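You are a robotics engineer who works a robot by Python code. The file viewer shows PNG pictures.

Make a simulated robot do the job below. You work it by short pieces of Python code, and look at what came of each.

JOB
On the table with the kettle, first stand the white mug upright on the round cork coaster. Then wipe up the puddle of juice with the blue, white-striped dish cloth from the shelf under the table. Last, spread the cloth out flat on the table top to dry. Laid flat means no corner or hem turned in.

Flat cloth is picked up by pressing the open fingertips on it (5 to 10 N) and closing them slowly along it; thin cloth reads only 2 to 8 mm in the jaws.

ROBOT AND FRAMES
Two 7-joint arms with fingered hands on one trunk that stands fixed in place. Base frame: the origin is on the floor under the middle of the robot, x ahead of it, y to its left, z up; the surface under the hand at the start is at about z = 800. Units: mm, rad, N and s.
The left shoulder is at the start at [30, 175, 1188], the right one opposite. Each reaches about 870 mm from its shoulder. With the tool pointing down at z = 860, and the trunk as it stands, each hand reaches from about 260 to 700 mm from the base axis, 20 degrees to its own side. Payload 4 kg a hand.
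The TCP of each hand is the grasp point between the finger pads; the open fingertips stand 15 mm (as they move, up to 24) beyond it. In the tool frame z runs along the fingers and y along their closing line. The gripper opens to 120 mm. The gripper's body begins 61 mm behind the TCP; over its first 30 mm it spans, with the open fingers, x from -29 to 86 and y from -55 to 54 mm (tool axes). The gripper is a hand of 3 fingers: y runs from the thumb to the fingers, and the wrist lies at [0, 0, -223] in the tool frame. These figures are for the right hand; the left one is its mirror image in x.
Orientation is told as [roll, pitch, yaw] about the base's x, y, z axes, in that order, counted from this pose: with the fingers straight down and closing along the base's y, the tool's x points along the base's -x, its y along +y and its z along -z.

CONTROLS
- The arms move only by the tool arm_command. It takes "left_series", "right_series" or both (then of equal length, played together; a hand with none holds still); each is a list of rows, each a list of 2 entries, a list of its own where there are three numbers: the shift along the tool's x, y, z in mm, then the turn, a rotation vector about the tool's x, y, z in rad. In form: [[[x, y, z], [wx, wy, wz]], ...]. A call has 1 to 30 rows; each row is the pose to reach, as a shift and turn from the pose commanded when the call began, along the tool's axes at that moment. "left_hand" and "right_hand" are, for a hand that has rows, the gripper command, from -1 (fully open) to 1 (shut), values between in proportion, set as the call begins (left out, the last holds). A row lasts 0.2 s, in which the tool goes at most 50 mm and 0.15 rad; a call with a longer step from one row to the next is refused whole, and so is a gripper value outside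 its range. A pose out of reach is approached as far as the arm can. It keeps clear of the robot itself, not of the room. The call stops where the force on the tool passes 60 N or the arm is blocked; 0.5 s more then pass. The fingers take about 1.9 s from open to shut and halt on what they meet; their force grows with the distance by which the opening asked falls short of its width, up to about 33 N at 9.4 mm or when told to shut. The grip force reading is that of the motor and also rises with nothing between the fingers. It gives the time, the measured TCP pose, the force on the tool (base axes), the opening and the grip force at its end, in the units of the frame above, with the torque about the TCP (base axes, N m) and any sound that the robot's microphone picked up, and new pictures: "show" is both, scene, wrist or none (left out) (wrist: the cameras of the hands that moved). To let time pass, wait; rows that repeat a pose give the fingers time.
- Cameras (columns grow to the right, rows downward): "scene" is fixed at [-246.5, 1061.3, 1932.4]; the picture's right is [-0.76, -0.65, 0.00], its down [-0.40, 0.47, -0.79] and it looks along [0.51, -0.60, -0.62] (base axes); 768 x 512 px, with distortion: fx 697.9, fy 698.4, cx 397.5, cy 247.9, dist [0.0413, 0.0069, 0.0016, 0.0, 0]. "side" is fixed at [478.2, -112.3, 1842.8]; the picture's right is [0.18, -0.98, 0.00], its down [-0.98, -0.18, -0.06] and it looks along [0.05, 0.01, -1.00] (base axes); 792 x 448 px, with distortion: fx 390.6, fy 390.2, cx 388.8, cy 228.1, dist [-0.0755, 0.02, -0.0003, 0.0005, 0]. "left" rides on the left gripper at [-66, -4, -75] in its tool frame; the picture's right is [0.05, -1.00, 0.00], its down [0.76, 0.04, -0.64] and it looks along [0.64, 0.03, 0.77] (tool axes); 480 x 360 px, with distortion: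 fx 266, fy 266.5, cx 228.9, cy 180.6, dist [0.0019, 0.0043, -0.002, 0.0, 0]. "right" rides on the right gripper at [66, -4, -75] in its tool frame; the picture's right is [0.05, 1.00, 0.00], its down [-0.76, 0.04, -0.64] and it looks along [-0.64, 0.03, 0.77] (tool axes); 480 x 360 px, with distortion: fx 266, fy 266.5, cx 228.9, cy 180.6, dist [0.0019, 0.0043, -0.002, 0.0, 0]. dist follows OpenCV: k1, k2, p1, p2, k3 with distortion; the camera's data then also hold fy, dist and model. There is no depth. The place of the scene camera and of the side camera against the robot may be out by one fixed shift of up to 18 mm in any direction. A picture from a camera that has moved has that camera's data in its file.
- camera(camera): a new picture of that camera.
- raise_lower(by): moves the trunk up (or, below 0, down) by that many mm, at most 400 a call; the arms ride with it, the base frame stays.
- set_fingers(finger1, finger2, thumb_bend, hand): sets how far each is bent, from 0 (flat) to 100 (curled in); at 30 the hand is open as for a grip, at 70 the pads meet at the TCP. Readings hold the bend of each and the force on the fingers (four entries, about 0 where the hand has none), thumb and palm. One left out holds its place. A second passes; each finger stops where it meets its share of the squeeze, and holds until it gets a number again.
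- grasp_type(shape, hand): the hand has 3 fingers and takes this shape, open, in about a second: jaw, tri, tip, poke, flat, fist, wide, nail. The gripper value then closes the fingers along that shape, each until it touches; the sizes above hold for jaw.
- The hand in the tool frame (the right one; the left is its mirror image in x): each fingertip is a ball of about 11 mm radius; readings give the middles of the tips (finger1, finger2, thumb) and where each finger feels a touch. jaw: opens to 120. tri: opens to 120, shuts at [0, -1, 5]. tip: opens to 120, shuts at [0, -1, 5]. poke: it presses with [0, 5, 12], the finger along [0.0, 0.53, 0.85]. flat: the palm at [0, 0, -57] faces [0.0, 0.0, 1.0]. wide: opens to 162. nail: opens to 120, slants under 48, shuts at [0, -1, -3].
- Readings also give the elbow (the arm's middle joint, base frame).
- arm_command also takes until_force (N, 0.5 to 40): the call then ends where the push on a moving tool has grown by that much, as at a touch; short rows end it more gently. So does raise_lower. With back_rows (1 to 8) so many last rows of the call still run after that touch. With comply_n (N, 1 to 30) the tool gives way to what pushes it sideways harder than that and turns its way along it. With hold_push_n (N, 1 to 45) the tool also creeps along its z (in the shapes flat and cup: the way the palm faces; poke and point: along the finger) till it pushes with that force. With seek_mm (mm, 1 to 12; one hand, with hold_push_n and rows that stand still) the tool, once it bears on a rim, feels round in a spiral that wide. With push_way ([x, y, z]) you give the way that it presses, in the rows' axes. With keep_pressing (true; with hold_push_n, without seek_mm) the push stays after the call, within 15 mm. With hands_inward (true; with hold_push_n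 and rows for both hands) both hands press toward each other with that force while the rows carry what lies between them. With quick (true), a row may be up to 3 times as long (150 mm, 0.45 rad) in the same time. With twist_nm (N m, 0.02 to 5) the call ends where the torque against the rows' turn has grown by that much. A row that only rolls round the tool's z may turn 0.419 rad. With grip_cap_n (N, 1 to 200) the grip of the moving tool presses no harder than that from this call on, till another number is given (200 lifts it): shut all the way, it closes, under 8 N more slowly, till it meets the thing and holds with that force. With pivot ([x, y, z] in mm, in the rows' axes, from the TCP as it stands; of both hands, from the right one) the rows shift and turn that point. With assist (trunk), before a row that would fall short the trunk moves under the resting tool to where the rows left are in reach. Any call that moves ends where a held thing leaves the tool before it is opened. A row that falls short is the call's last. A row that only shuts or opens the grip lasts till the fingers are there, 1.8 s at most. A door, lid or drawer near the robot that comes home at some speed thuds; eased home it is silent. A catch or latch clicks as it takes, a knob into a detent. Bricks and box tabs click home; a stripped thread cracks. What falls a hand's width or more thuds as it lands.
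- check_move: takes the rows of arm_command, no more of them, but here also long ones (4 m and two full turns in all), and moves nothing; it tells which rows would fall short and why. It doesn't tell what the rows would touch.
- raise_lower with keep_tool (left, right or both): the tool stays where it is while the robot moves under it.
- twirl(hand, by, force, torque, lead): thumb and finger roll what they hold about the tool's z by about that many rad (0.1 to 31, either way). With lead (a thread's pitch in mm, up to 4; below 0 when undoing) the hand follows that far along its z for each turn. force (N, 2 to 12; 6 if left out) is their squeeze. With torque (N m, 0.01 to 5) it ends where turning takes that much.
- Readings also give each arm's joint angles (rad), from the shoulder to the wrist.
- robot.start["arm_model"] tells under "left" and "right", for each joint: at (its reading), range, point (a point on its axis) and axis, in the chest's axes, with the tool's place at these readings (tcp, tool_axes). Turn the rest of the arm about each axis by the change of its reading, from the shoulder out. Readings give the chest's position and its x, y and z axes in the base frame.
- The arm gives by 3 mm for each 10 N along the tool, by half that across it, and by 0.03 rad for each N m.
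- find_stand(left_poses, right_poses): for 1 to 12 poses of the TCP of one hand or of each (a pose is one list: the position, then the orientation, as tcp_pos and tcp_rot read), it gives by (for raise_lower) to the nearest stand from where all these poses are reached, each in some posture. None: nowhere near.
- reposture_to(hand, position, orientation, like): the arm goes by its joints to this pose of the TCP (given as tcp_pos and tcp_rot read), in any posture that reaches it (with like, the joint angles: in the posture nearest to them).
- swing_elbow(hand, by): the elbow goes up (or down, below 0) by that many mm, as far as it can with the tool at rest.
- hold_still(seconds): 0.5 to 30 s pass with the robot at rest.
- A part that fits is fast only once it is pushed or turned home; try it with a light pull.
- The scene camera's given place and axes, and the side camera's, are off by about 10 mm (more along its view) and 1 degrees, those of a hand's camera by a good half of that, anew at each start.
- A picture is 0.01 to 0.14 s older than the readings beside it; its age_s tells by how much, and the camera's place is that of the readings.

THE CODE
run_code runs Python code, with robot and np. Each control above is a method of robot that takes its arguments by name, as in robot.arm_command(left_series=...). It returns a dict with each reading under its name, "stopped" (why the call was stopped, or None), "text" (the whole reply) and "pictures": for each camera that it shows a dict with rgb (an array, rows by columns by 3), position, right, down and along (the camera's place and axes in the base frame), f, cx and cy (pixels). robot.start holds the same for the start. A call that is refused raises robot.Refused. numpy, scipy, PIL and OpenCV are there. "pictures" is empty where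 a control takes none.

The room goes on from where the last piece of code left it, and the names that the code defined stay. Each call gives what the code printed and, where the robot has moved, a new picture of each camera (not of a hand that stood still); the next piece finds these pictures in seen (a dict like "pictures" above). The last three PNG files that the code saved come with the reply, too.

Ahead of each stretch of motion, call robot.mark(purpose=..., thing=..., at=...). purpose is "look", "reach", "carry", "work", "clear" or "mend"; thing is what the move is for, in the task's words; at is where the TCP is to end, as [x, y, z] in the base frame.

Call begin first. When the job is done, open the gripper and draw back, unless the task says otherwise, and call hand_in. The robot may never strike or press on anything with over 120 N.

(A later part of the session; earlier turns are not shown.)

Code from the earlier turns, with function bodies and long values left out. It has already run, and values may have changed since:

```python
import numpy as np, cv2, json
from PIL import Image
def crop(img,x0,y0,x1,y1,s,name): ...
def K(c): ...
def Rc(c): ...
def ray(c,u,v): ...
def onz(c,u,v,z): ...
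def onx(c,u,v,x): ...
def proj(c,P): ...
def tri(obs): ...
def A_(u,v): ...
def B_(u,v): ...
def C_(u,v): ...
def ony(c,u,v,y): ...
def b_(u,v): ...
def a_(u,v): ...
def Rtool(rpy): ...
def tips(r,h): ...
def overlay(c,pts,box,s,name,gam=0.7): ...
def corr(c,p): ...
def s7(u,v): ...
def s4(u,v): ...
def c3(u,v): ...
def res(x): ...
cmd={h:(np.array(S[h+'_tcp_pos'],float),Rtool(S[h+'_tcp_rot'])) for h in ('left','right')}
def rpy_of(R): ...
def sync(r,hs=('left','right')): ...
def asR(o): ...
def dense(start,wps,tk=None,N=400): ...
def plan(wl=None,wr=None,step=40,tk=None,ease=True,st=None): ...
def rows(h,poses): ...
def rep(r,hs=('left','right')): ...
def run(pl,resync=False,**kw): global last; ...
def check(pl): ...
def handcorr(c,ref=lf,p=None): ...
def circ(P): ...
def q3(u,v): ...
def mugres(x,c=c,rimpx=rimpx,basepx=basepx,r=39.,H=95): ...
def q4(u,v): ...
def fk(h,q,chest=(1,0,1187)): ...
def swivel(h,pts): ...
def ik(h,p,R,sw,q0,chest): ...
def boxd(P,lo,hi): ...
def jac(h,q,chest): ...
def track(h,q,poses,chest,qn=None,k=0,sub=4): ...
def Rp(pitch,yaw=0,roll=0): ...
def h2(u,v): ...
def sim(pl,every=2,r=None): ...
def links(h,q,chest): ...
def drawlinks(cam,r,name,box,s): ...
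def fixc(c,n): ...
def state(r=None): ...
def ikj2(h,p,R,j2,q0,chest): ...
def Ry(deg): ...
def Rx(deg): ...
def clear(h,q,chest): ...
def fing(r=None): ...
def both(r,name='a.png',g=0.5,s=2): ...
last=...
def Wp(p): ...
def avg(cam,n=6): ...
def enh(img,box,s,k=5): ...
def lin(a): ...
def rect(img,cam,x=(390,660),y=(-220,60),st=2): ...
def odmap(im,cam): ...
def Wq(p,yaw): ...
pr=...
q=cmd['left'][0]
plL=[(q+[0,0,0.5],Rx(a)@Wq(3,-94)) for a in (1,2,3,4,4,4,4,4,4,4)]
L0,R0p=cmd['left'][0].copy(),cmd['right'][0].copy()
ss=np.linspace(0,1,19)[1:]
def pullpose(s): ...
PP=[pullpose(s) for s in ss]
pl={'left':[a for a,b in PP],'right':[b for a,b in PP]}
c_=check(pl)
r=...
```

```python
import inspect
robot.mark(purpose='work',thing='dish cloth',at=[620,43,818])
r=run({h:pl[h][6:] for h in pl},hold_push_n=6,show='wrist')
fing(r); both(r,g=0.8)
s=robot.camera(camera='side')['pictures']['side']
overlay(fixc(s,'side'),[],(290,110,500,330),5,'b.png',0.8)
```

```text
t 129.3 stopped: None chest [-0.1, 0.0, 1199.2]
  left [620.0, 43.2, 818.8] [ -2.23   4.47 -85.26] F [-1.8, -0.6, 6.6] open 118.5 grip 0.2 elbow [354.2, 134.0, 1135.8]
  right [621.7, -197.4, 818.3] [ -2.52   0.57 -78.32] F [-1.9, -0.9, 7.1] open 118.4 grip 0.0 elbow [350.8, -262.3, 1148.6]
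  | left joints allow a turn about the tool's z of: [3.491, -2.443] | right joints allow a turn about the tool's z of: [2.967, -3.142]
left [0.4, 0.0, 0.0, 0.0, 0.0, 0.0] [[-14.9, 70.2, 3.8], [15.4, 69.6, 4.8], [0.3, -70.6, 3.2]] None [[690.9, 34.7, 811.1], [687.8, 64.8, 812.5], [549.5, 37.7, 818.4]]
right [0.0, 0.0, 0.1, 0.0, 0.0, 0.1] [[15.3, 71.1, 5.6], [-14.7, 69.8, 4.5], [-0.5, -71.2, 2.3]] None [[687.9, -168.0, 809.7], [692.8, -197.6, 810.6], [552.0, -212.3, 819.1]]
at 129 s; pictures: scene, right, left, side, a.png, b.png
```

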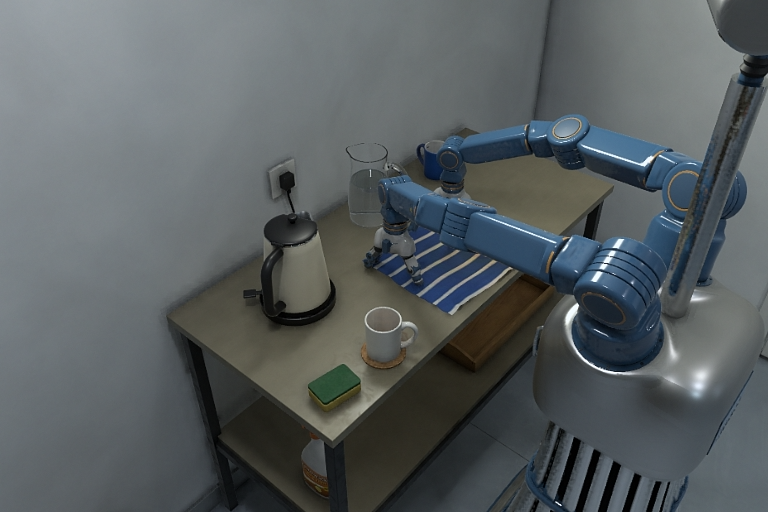

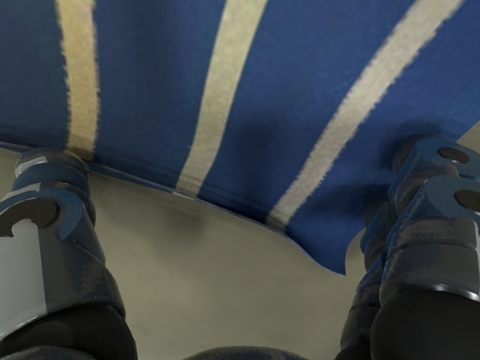

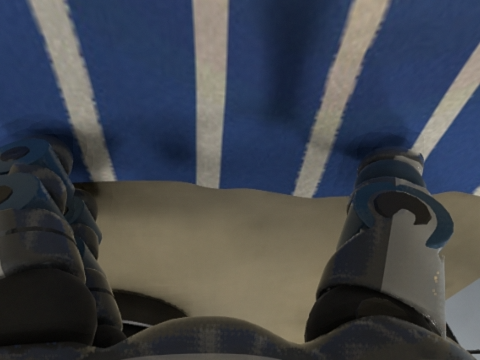

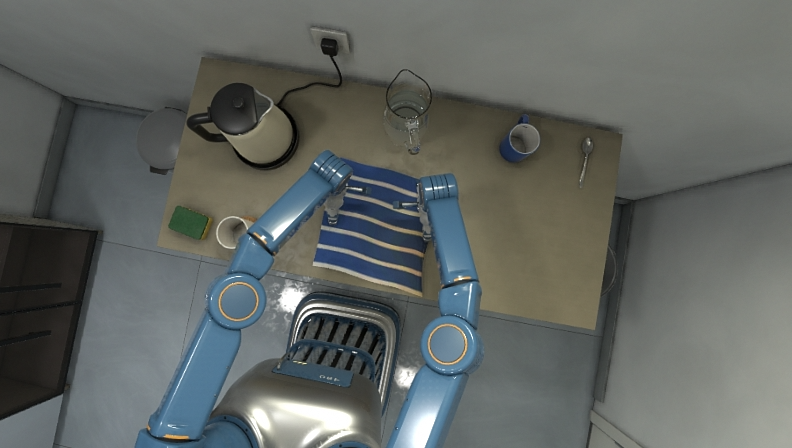

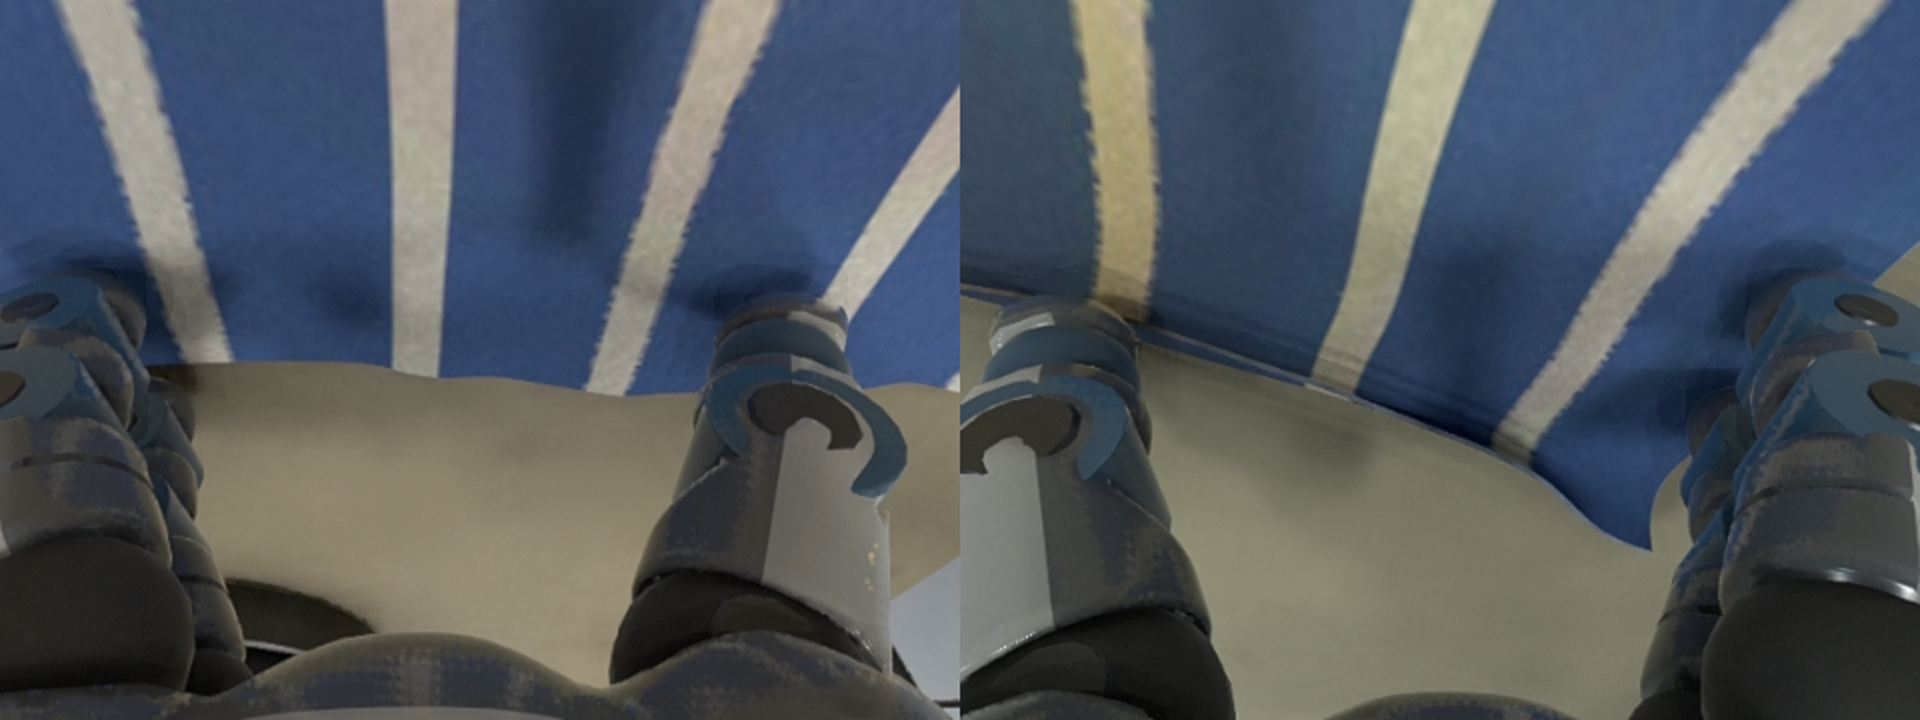

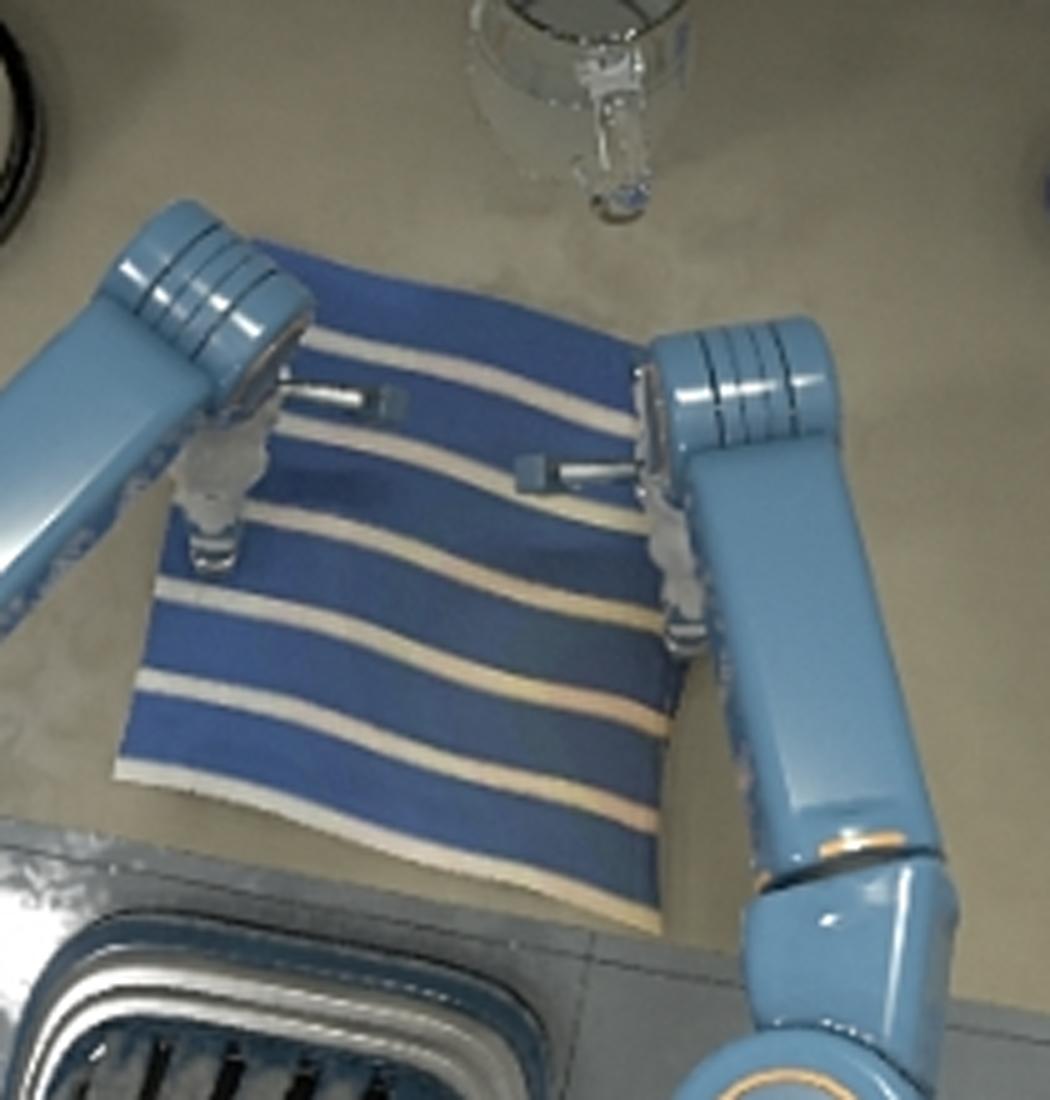

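```python
A=avg('side',8); cs=fixc(robot.camera(camera='side')['pictures']['side'],'side')
def showrect(A,c,name,x=(350,760),y=(-320,120),st=0.4,gam=0.8,grid=50):
    im,X,Y=rect(A,c,x=x,y=y,st=st)
    im=(255*(np.clip(im,0,255)/255)**gam).astype(np.uint8).copy()
    for xx in range(int(np.ceil(x[0]/grid)*grid),int(x[1]),grid):
        for yy in range(int(np.ceil(y[0]/grid)*grid),int(y[1]),grid):
            cv2.drawMarker(im,(int((y[1]-yy)/st),int((x[1]-xx)/st)),(255,0,0),cv2.MARKER_CROSS,7,1)
        cv2.putText(im,str(xx),(2,int((x[1]-xx)/st)),0,0.5,(255,255,0),1)
    for yy in range(int(np.ceil(y[0]/grid)*grid),int(y[1]),grid):
        cv2.putText(im,str(yy),(int((y[1]-yy)/st)-15,14),0,0.5,(255,255,0),1)
    Image.fromarray(im).save(name)
showrect(A,cs,'a.png')
Rr=avg('right',6); cr=robot.camera(camera='right')['pictures']['right']
showrect(Rr,cr,'b.png',x=(450,760),y=(-300,-100),st=0.3,gam=0.6,grid=25)
Image.fromarray(cv2.resize((255*(Rr/255)**0.55).astype(np.uint8)[100:320,0:400],None,fx=4.5,fy=4.5,interpolation=cv2.INTER_CUBIC)).save('c.png')
```

```text
at 129 s; pictures: a.png, b.png, c.png
```

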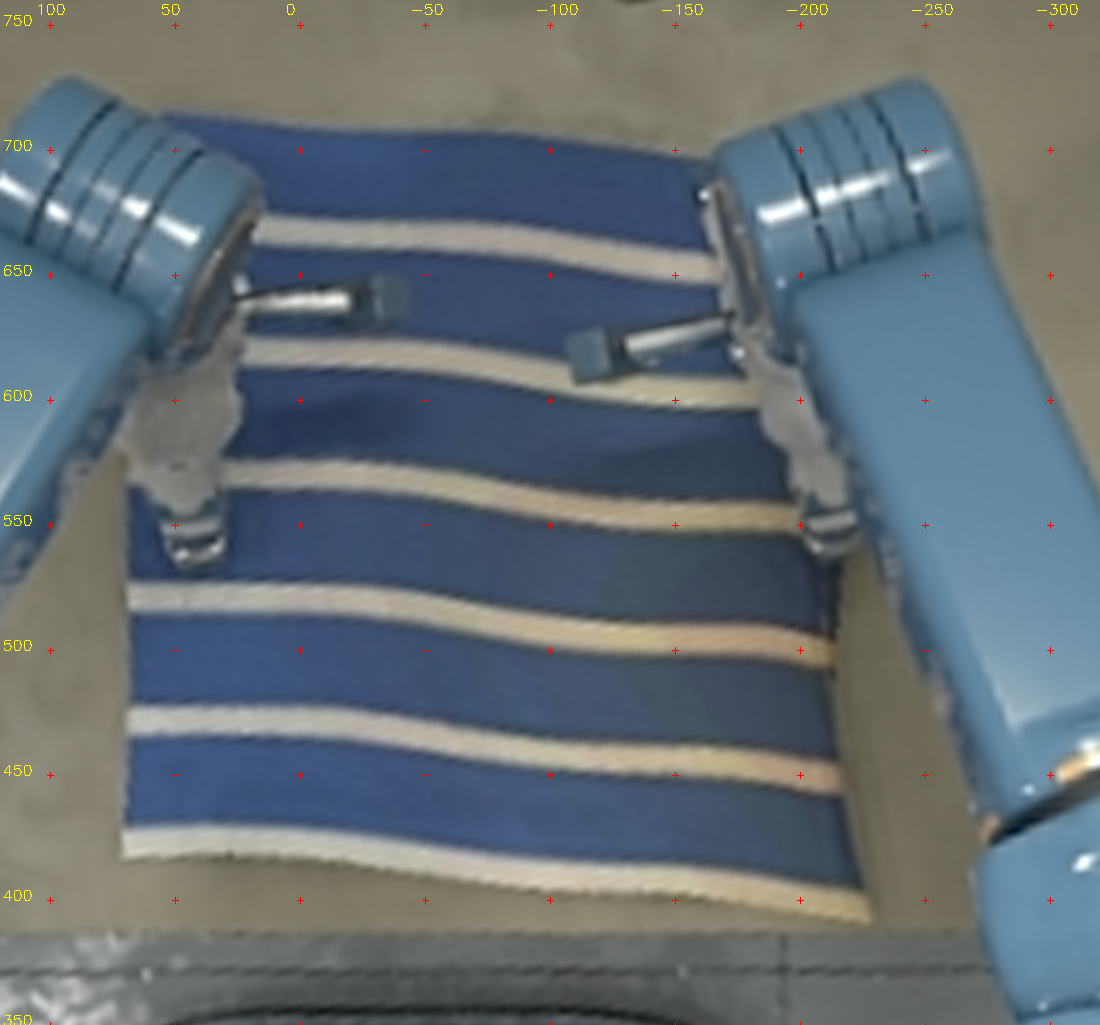

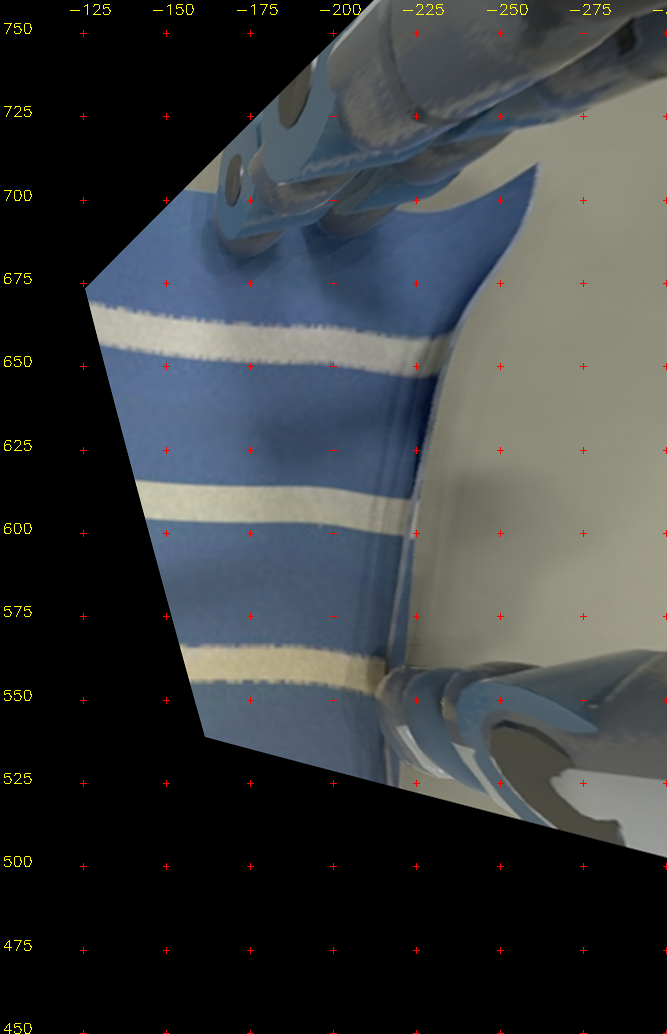

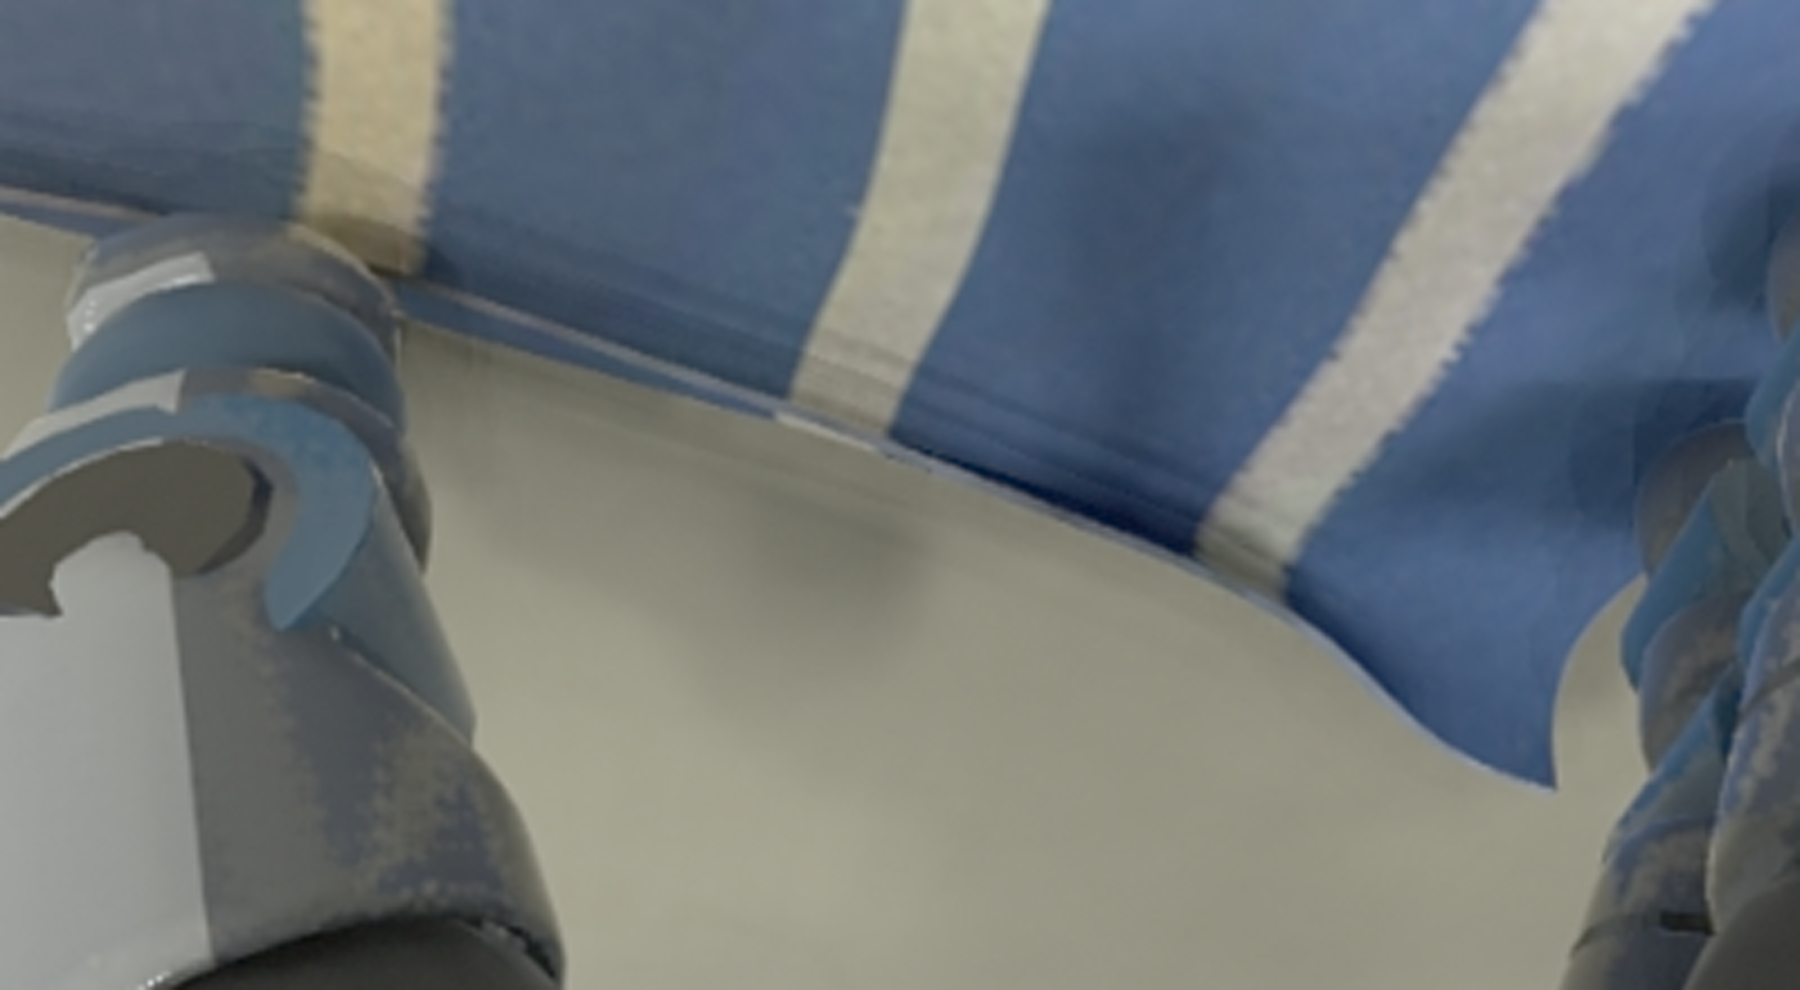

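```python
sync(last)
p0,R0=cmd['right']
print(p0, last['right_tcp_rot'])
pr={'right':[(p0+np.array((d,-d*0.15,0)),R0) for d in (4,9,14)]}
check(pr)
print(last['text'])
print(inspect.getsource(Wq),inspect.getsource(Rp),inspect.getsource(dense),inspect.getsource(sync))
```

```text
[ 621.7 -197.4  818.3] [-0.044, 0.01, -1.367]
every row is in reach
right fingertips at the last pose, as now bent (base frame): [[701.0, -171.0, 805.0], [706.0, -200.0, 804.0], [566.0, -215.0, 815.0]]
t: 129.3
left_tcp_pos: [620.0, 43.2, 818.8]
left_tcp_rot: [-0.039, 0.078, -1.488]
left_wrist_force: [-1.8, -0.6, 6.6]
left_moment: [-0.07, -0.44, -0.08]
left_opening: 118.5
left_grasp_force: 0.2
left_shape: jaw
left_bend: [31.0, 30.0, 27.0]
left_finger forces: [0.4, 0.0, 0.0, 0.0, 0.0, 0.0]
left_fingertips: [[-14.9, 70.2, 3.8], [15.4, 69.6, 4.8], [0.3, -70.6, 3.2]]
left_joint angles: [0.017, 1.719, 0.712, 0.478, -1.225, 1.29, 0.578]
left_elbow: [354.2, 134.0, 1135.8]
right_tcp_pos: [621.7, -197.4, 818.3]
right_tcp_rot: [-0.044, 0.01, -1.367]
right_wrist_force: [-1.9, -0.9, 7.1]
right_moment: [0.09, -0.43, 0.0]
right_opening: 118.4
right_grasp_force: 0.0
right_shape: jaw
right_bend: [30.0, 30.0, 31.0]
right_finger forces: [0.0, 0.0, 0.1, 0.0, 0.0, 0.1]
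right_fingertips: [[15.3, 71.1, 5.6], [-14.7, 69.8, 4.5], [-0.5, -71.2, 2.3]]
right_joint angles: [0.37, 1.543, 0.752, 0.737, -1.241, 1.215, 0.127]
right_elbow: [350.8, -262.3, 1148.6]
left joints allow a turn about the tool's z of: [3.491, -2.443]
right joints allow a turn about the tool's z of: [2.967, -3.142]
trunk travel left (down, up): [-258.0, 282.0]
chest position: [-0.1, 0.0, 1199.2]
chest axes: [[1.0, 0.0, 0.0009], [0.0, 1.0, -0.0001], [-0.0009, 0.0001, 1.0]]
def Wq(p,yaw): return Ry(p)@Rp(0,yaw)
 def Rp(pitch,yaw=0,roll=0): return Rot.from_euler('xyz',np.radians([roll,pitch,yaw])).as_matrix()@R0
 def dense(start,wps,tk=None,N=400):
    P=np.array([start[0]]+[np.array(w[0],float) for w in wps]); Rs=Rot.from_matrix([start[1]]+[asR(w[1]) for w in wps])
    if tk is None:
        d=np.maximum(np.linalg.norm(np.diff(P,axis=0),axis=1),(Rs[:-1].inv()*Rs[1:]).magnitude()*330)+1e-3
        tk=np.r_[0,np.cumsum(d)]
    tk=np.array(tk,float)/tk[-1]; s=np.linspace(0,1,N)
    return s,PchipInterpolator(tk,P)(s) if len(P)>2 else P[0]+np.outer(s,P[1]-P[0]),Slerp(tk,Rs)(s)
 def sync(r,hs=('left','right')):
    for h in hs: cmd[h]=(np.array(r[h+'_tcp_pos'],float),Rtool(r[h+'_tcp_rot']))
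at 129 s; pictures: scene, side
```

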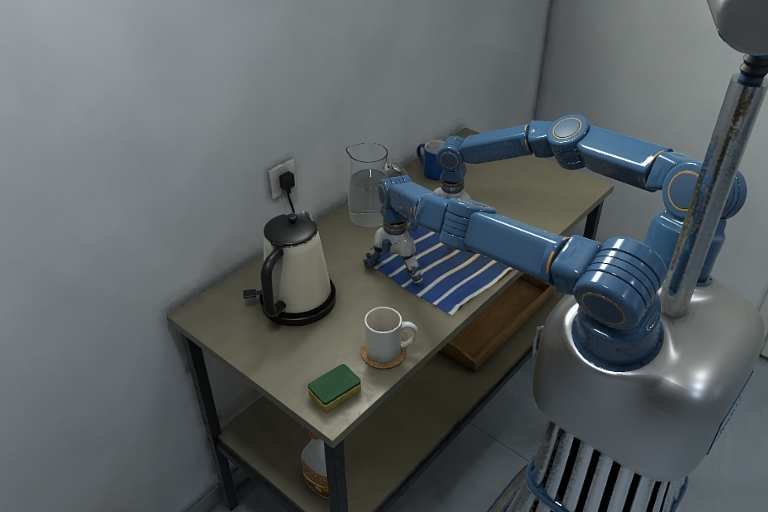

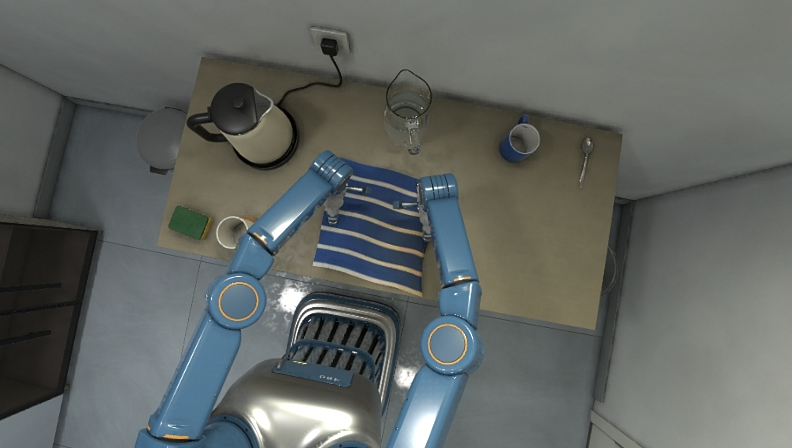

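```python
Rr0=R0.copy(); R0=np.diag([-1.,1.,-1.])
assert np.allclose(Rtool(last['right_tcp_rot']),Rr0,atol=1e-6)
robot.mark(purpose='work',thing='dish cloth',at=[636,-200,818])
r=run(pr,hold_push_n=6,resync=True)
p1,R1=cmd['right']
robot.mark(purpose='work',thing='dish cloth',at=[600,-275,880])
pb={'right':[(p1+np.array(d),R1) for d in ((0,0,4),(0,-6,6),(-1,-20,6),(-3,-38,7),(-8,-56,14),(-20,-70,36),(-32,-76,58))]}
r=run(pb,show='wrist')
A=avg('side',6); showrect(A,cs,'a.png')
```

```text
t 130.4 stopped: None chest [-0.4, 0.0, 1199.2]
  right [636.5, -199.0, 819.2] [ -2.58   0.86 -78.04] F [-1.9, 0.9, 6.8] open 118.7 grip 0.1 elbow [355.8, -222.5, 1134.1]
  | right joints allow a turn about the tool's z of: [2.967, -2.967]
t 132.3 stopped: None chest [0.4, 0.0, 1195.7]
  right [601.7, -276.5, 873.7] [ -3.5    0.63 -78.32] F [0.8, -1.1, -0.6] open 118.7 grip 0.0 elbow [326.5, -331.2, 1193.4]
  | right joints allow a turn about the tool's z of: [2.967, -2.967]
at 132 s; pictures: scene, right, side, a.png
```

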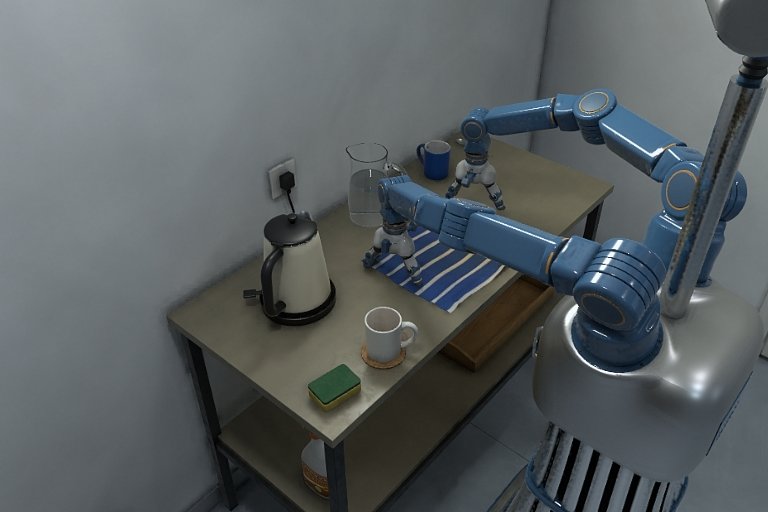

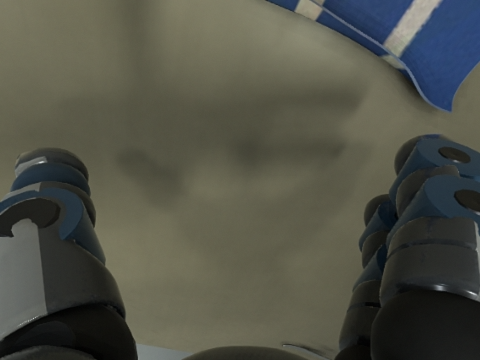

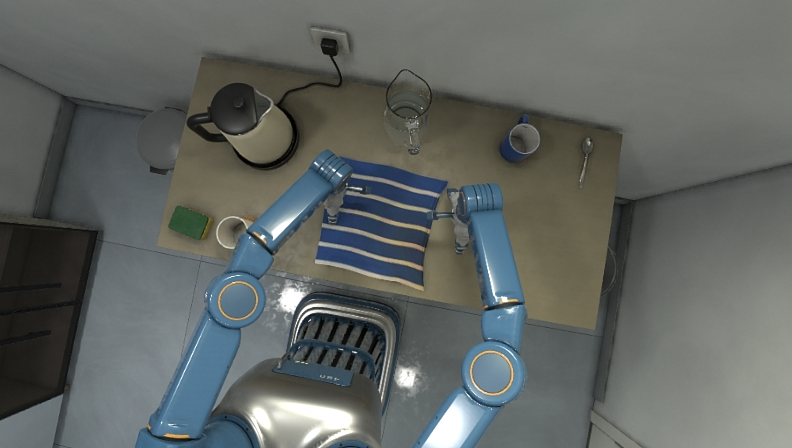

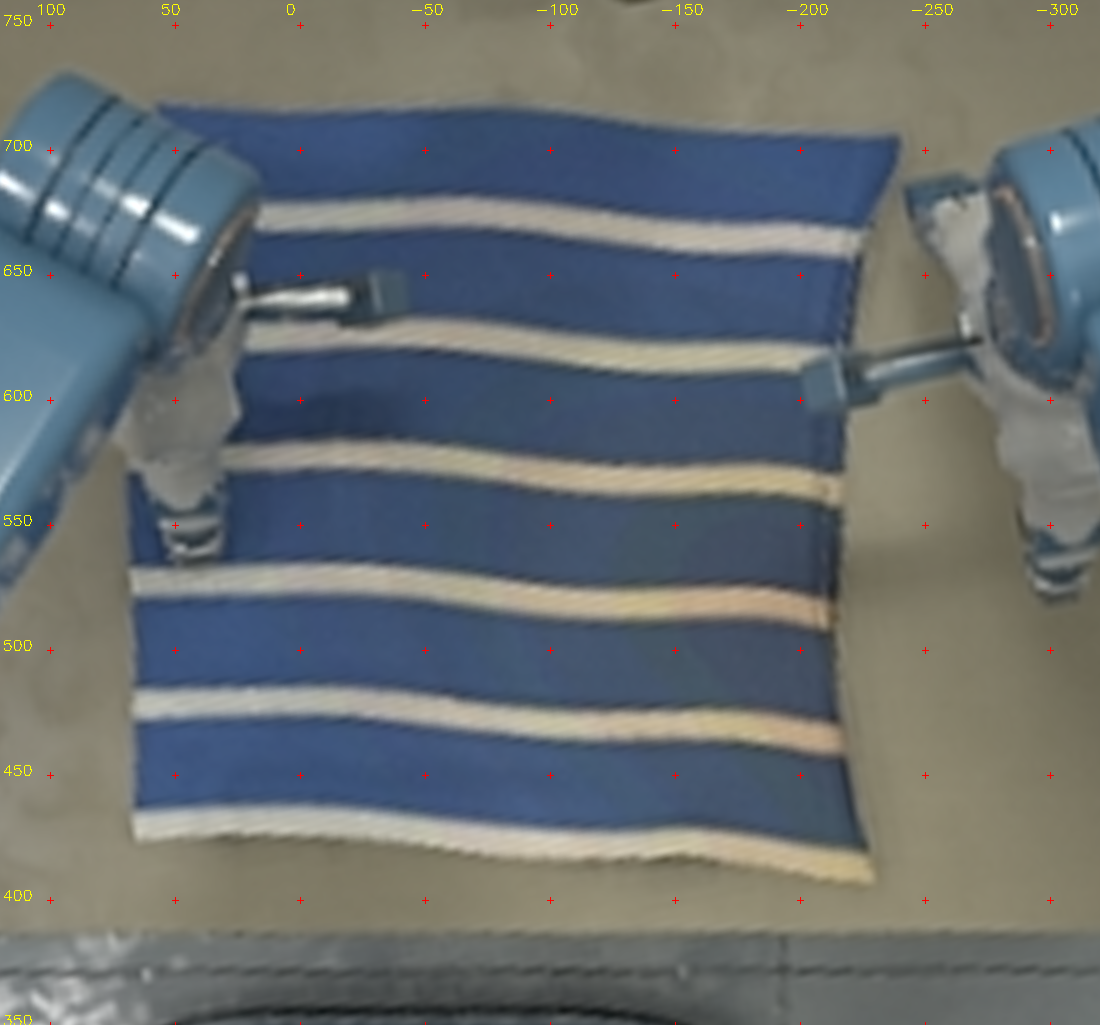

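```python
Rr=avg('right',8); cr=robot.camera(camera='right')['pictures']['right']
Image.fromarray(cv2.resize((255*(Rr/255)**0.55).astype(np.uint8)[0:130,240:480],None,fx=7,fy=7,interpolation=cv2.INTER_CUBIC)).save('a.png')
S=avg('scene',8); csc=fixc(robot.camera(camera='scene')['pictures']['scene'],'scene')
Image.fromarray(cv2.resize((255*(S/255)**0.7).astype(np.uint8)[180:320,360:560],None,fx=8,fy=8,interpolation=cv2.INTER_CUBIC)).save('b.png')
A=avg('side',12)
Image.fromarray(cv2.resize((255*(A/255)**0.7).astype(np.uint8)[170:300,395:470],None,fx=10,fy=10,interpolation=cv2.INTER_CUBIC)).save('c.png')
print(last['left_wrist_force'],last['left_tcp_pos'])
```

```text
[-1.5, -0.6, 7.6] [621.5, 43.5, 818.0]
at 132 s; pictures: a.png, b.png, c.png
```

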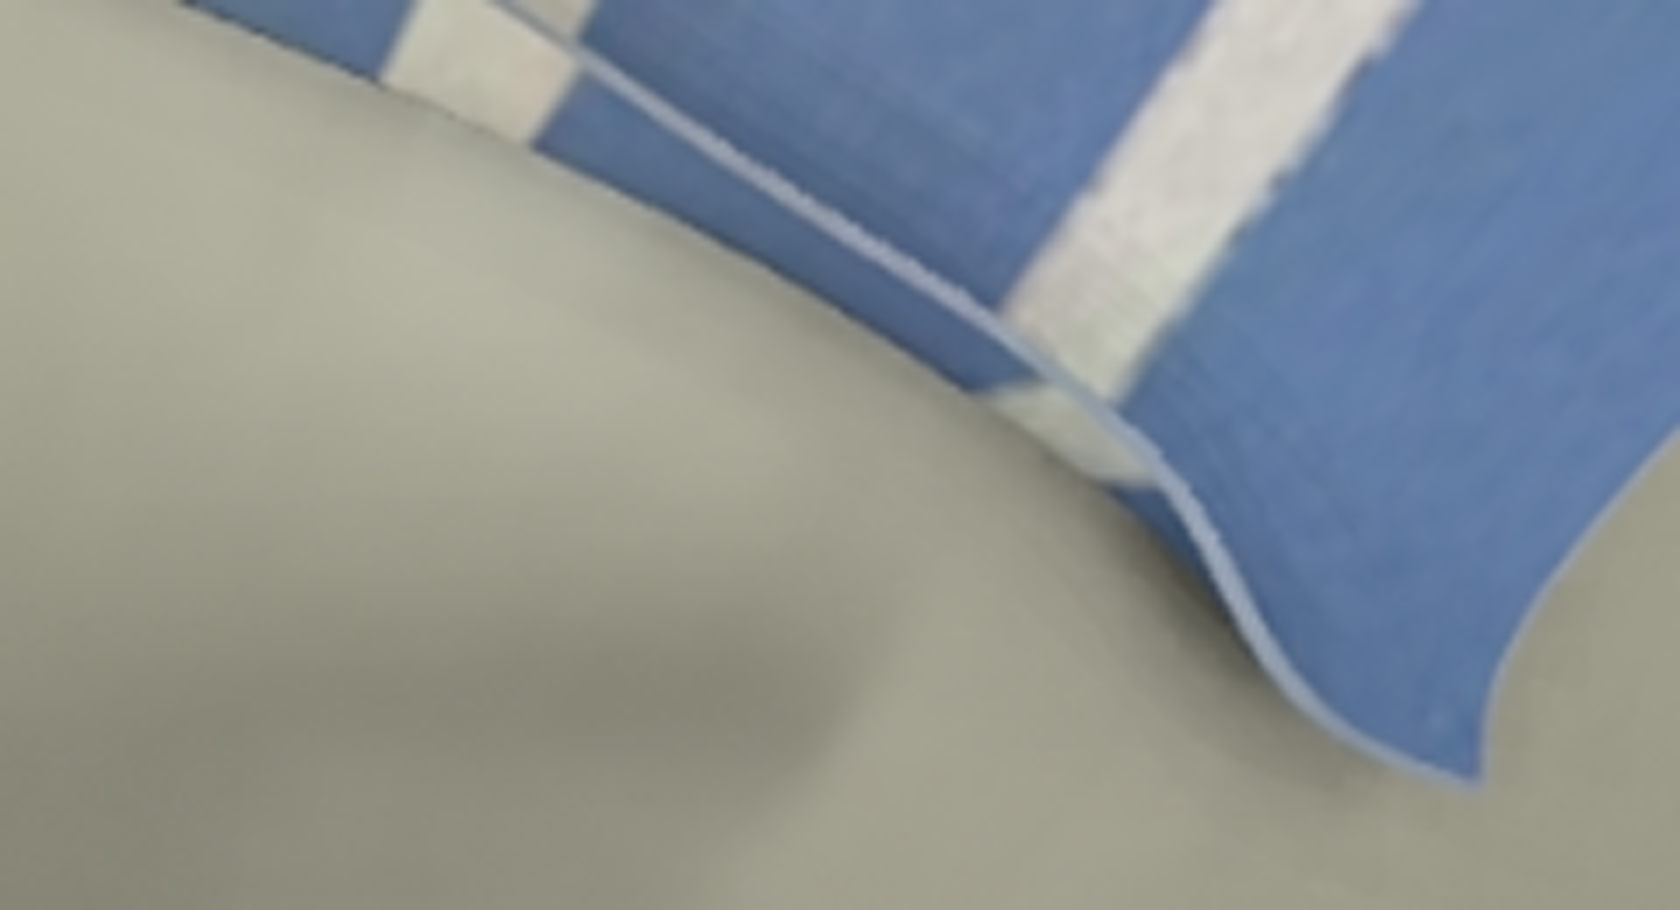

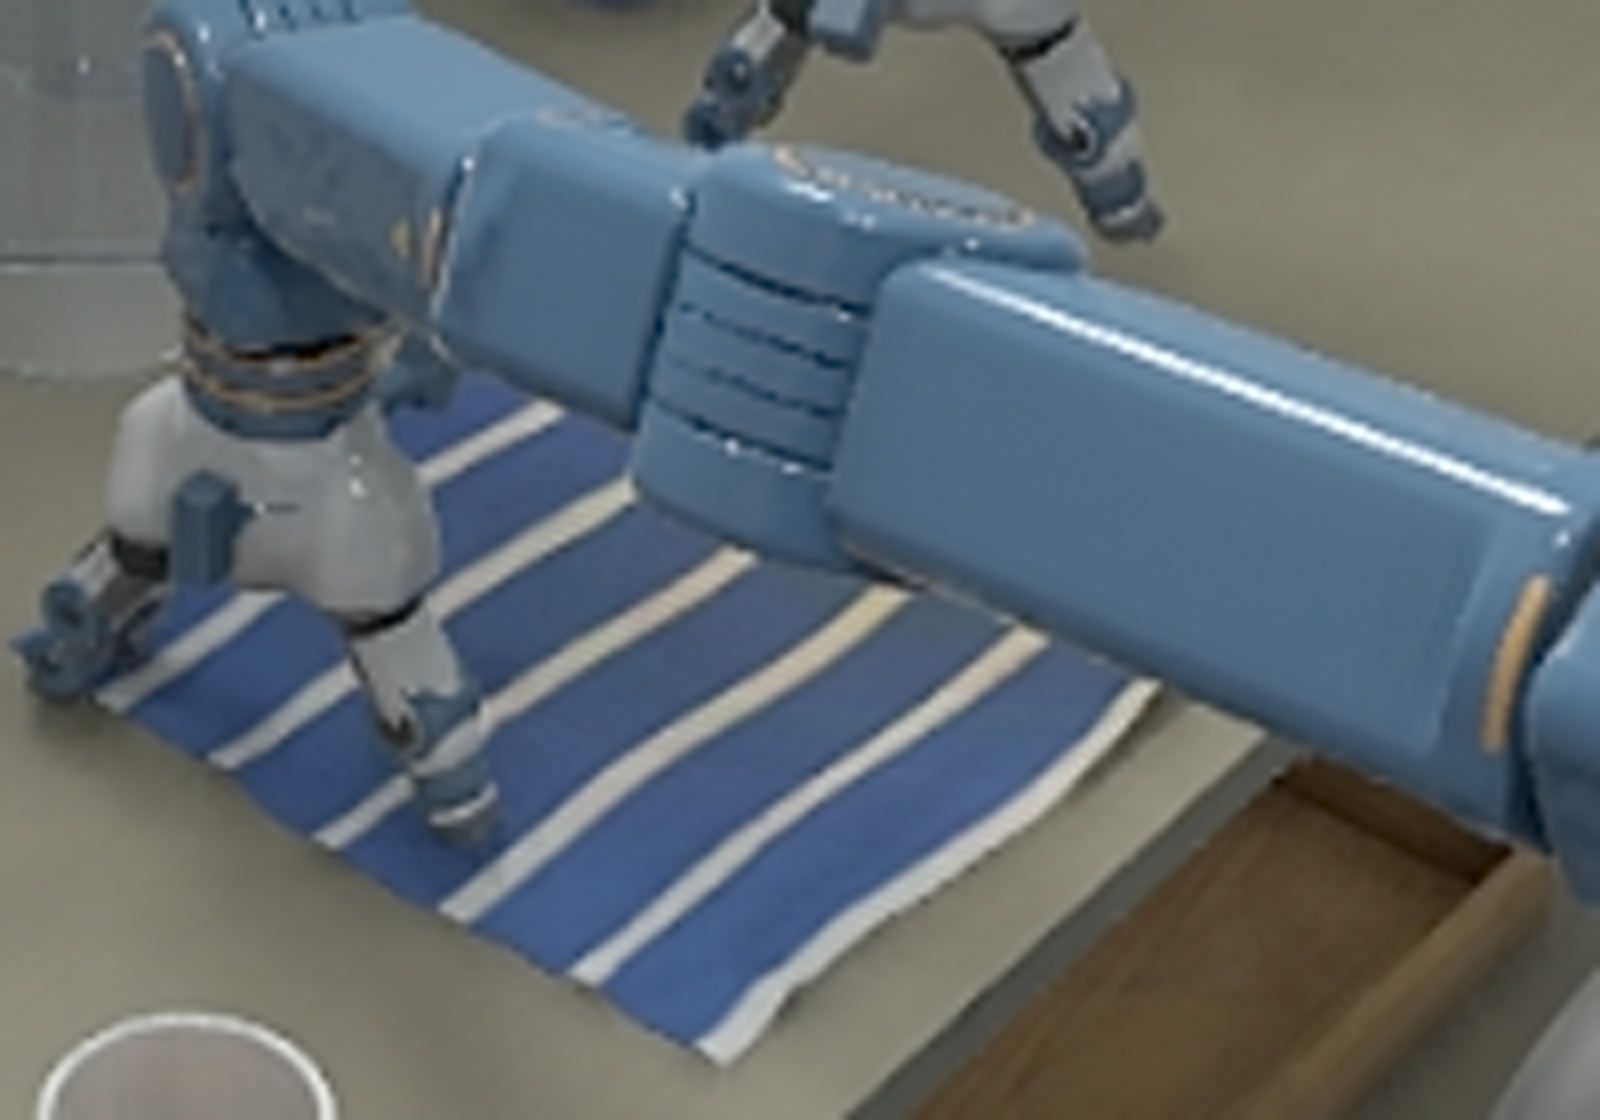

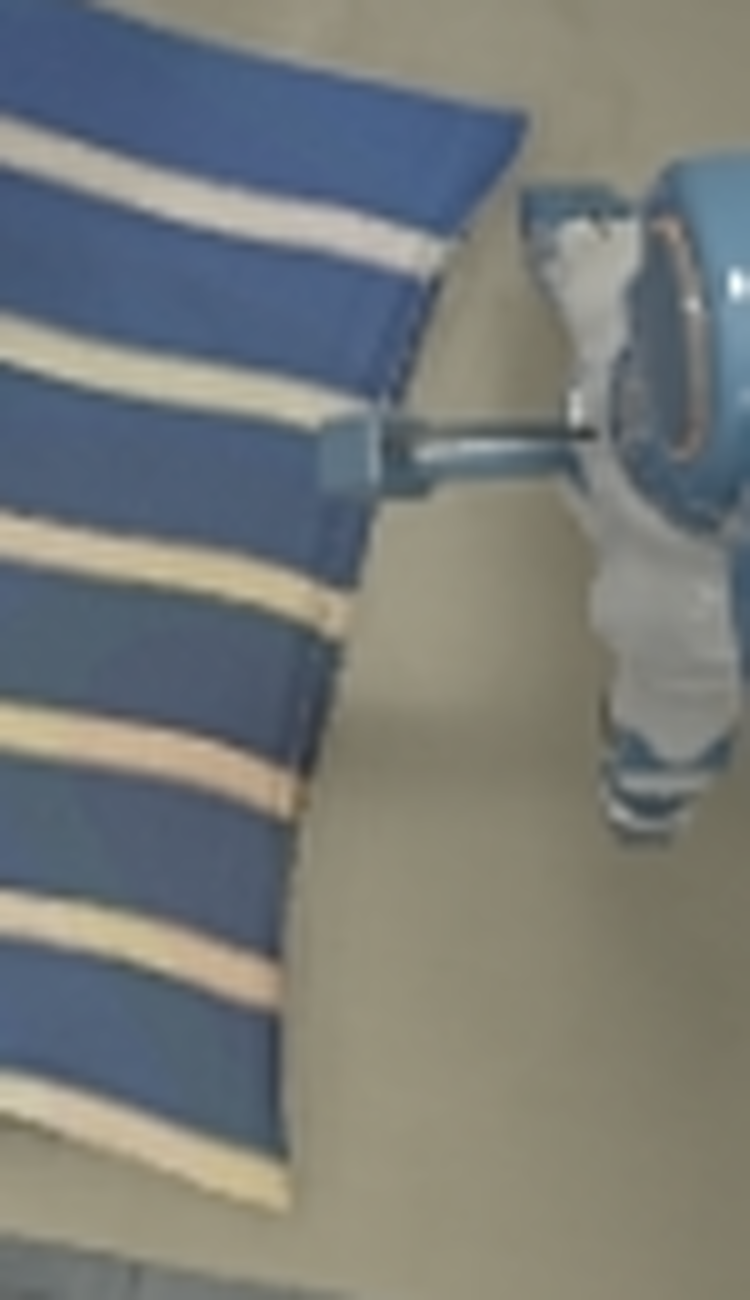

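```python
pL,RL=cmd['left']; piv=np.array((691.,35,811))
RL2=Ry(-2.2)@RL; pL2=piv+Ry(-2.2)@(pL-piv)
Rs_=Wq(0,-86)
pl2=plan(wl=[(pL2,RL2)],wr=[((580,-205,866),Wq(1,-83)),((566,-167,852),Rs_),((565,-165,838),Rs_)],step=28) if False else None
pr=plan(wr=[((580,-205,868),Wq(1,-83)),((566,-168,855),Rs_),((565,-165,840),Rs_)],step=28)
n=len(pr['right'])
pr['left']=[(piv+Ry(-2.2*min(1,(i+1)/3))@(pL-piv),Ry(-2.2*min(1,(i+1)/3))@RL) for i in range(n)]
print([np.round(p[0]).tolist() for p in pr['right']])
c=check(pr)
if 'every row is in reach' in c['text']:
    robot.mark(purpose='reach',thing='dish cloth',at=[565,-165,840])
    r=run(pr,right_hand=0.2,show='wrist'); fing(r); both(r,g=0.7); print(r['left_moment'])
```

```text
[[600.0, -262.0, 877.0], [592.0, -237.0, 874.0], [583.0, -213.0, 870.0], [574.0, -188.0, 865.0], [566.0, -167.0, 853.0], [565.0, -165.0, 840.0]]
every row is in reach
left fingertips at the last pose, as now bent (base frame): [[690.0, 37.0, 804.0], [686.0, 66.0, 807.0], [547.0, 38.0, 809.0]]
right fingertips at the last pose, as now bent (base frame): [[634.0, -146.0, 830.0], [636.0, -176.0, 830.0], [493.0, -171.0, 834.0]]
t 134.0 stopped: None chest [-0.2, 0.2, 1194.6]
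  right [564.7, -164.5, 836.3] [ -0.8   -0.57 -85.83] F [0.2, 0.0, -0.8] open 46.3 grip 0.2 elbow [335.4, -309.7, 1202.7]
  left [620.3, 42.6, 815.7] [  0.     4.24 -84.57] F [-0.2, -0.5, 5.6] open 118.7 grip 0.1 elbow [359.2, 153.5, 1142.9]
  | left joints allow a turn about the tool's z of: [3.665, -2.269] | right joints allow a turn about the tool's z of: [2.443, -3.665]
left [0.3, 0.0, 0.0, 0.0, 0.0, 0.0] [[-15.9, 71.6, 4.2], [15.4, 69.6, 4.8], [-0.9, -72.0, 3.0]] None [[693.1, 33.9, 810.3], [688.1, 64.8, 812.1], [548.7, 35.1, 812.6]]
right [0.0, 0.0, 0.0, 0.1, 0.0, 0.1] [[15.6, 33.0, 4.2], [-15.2, 33.7, 4.4], [-0.3, -32.2, 1.5]] None [[596.4, -146.6, 831.5], [599.4, -177.3, 831.6], [532.6, -167.2, 835.3]]
[-0.04, -0.31, 0.01]
at 134 s; pictures: scene, right, side, a.png
```

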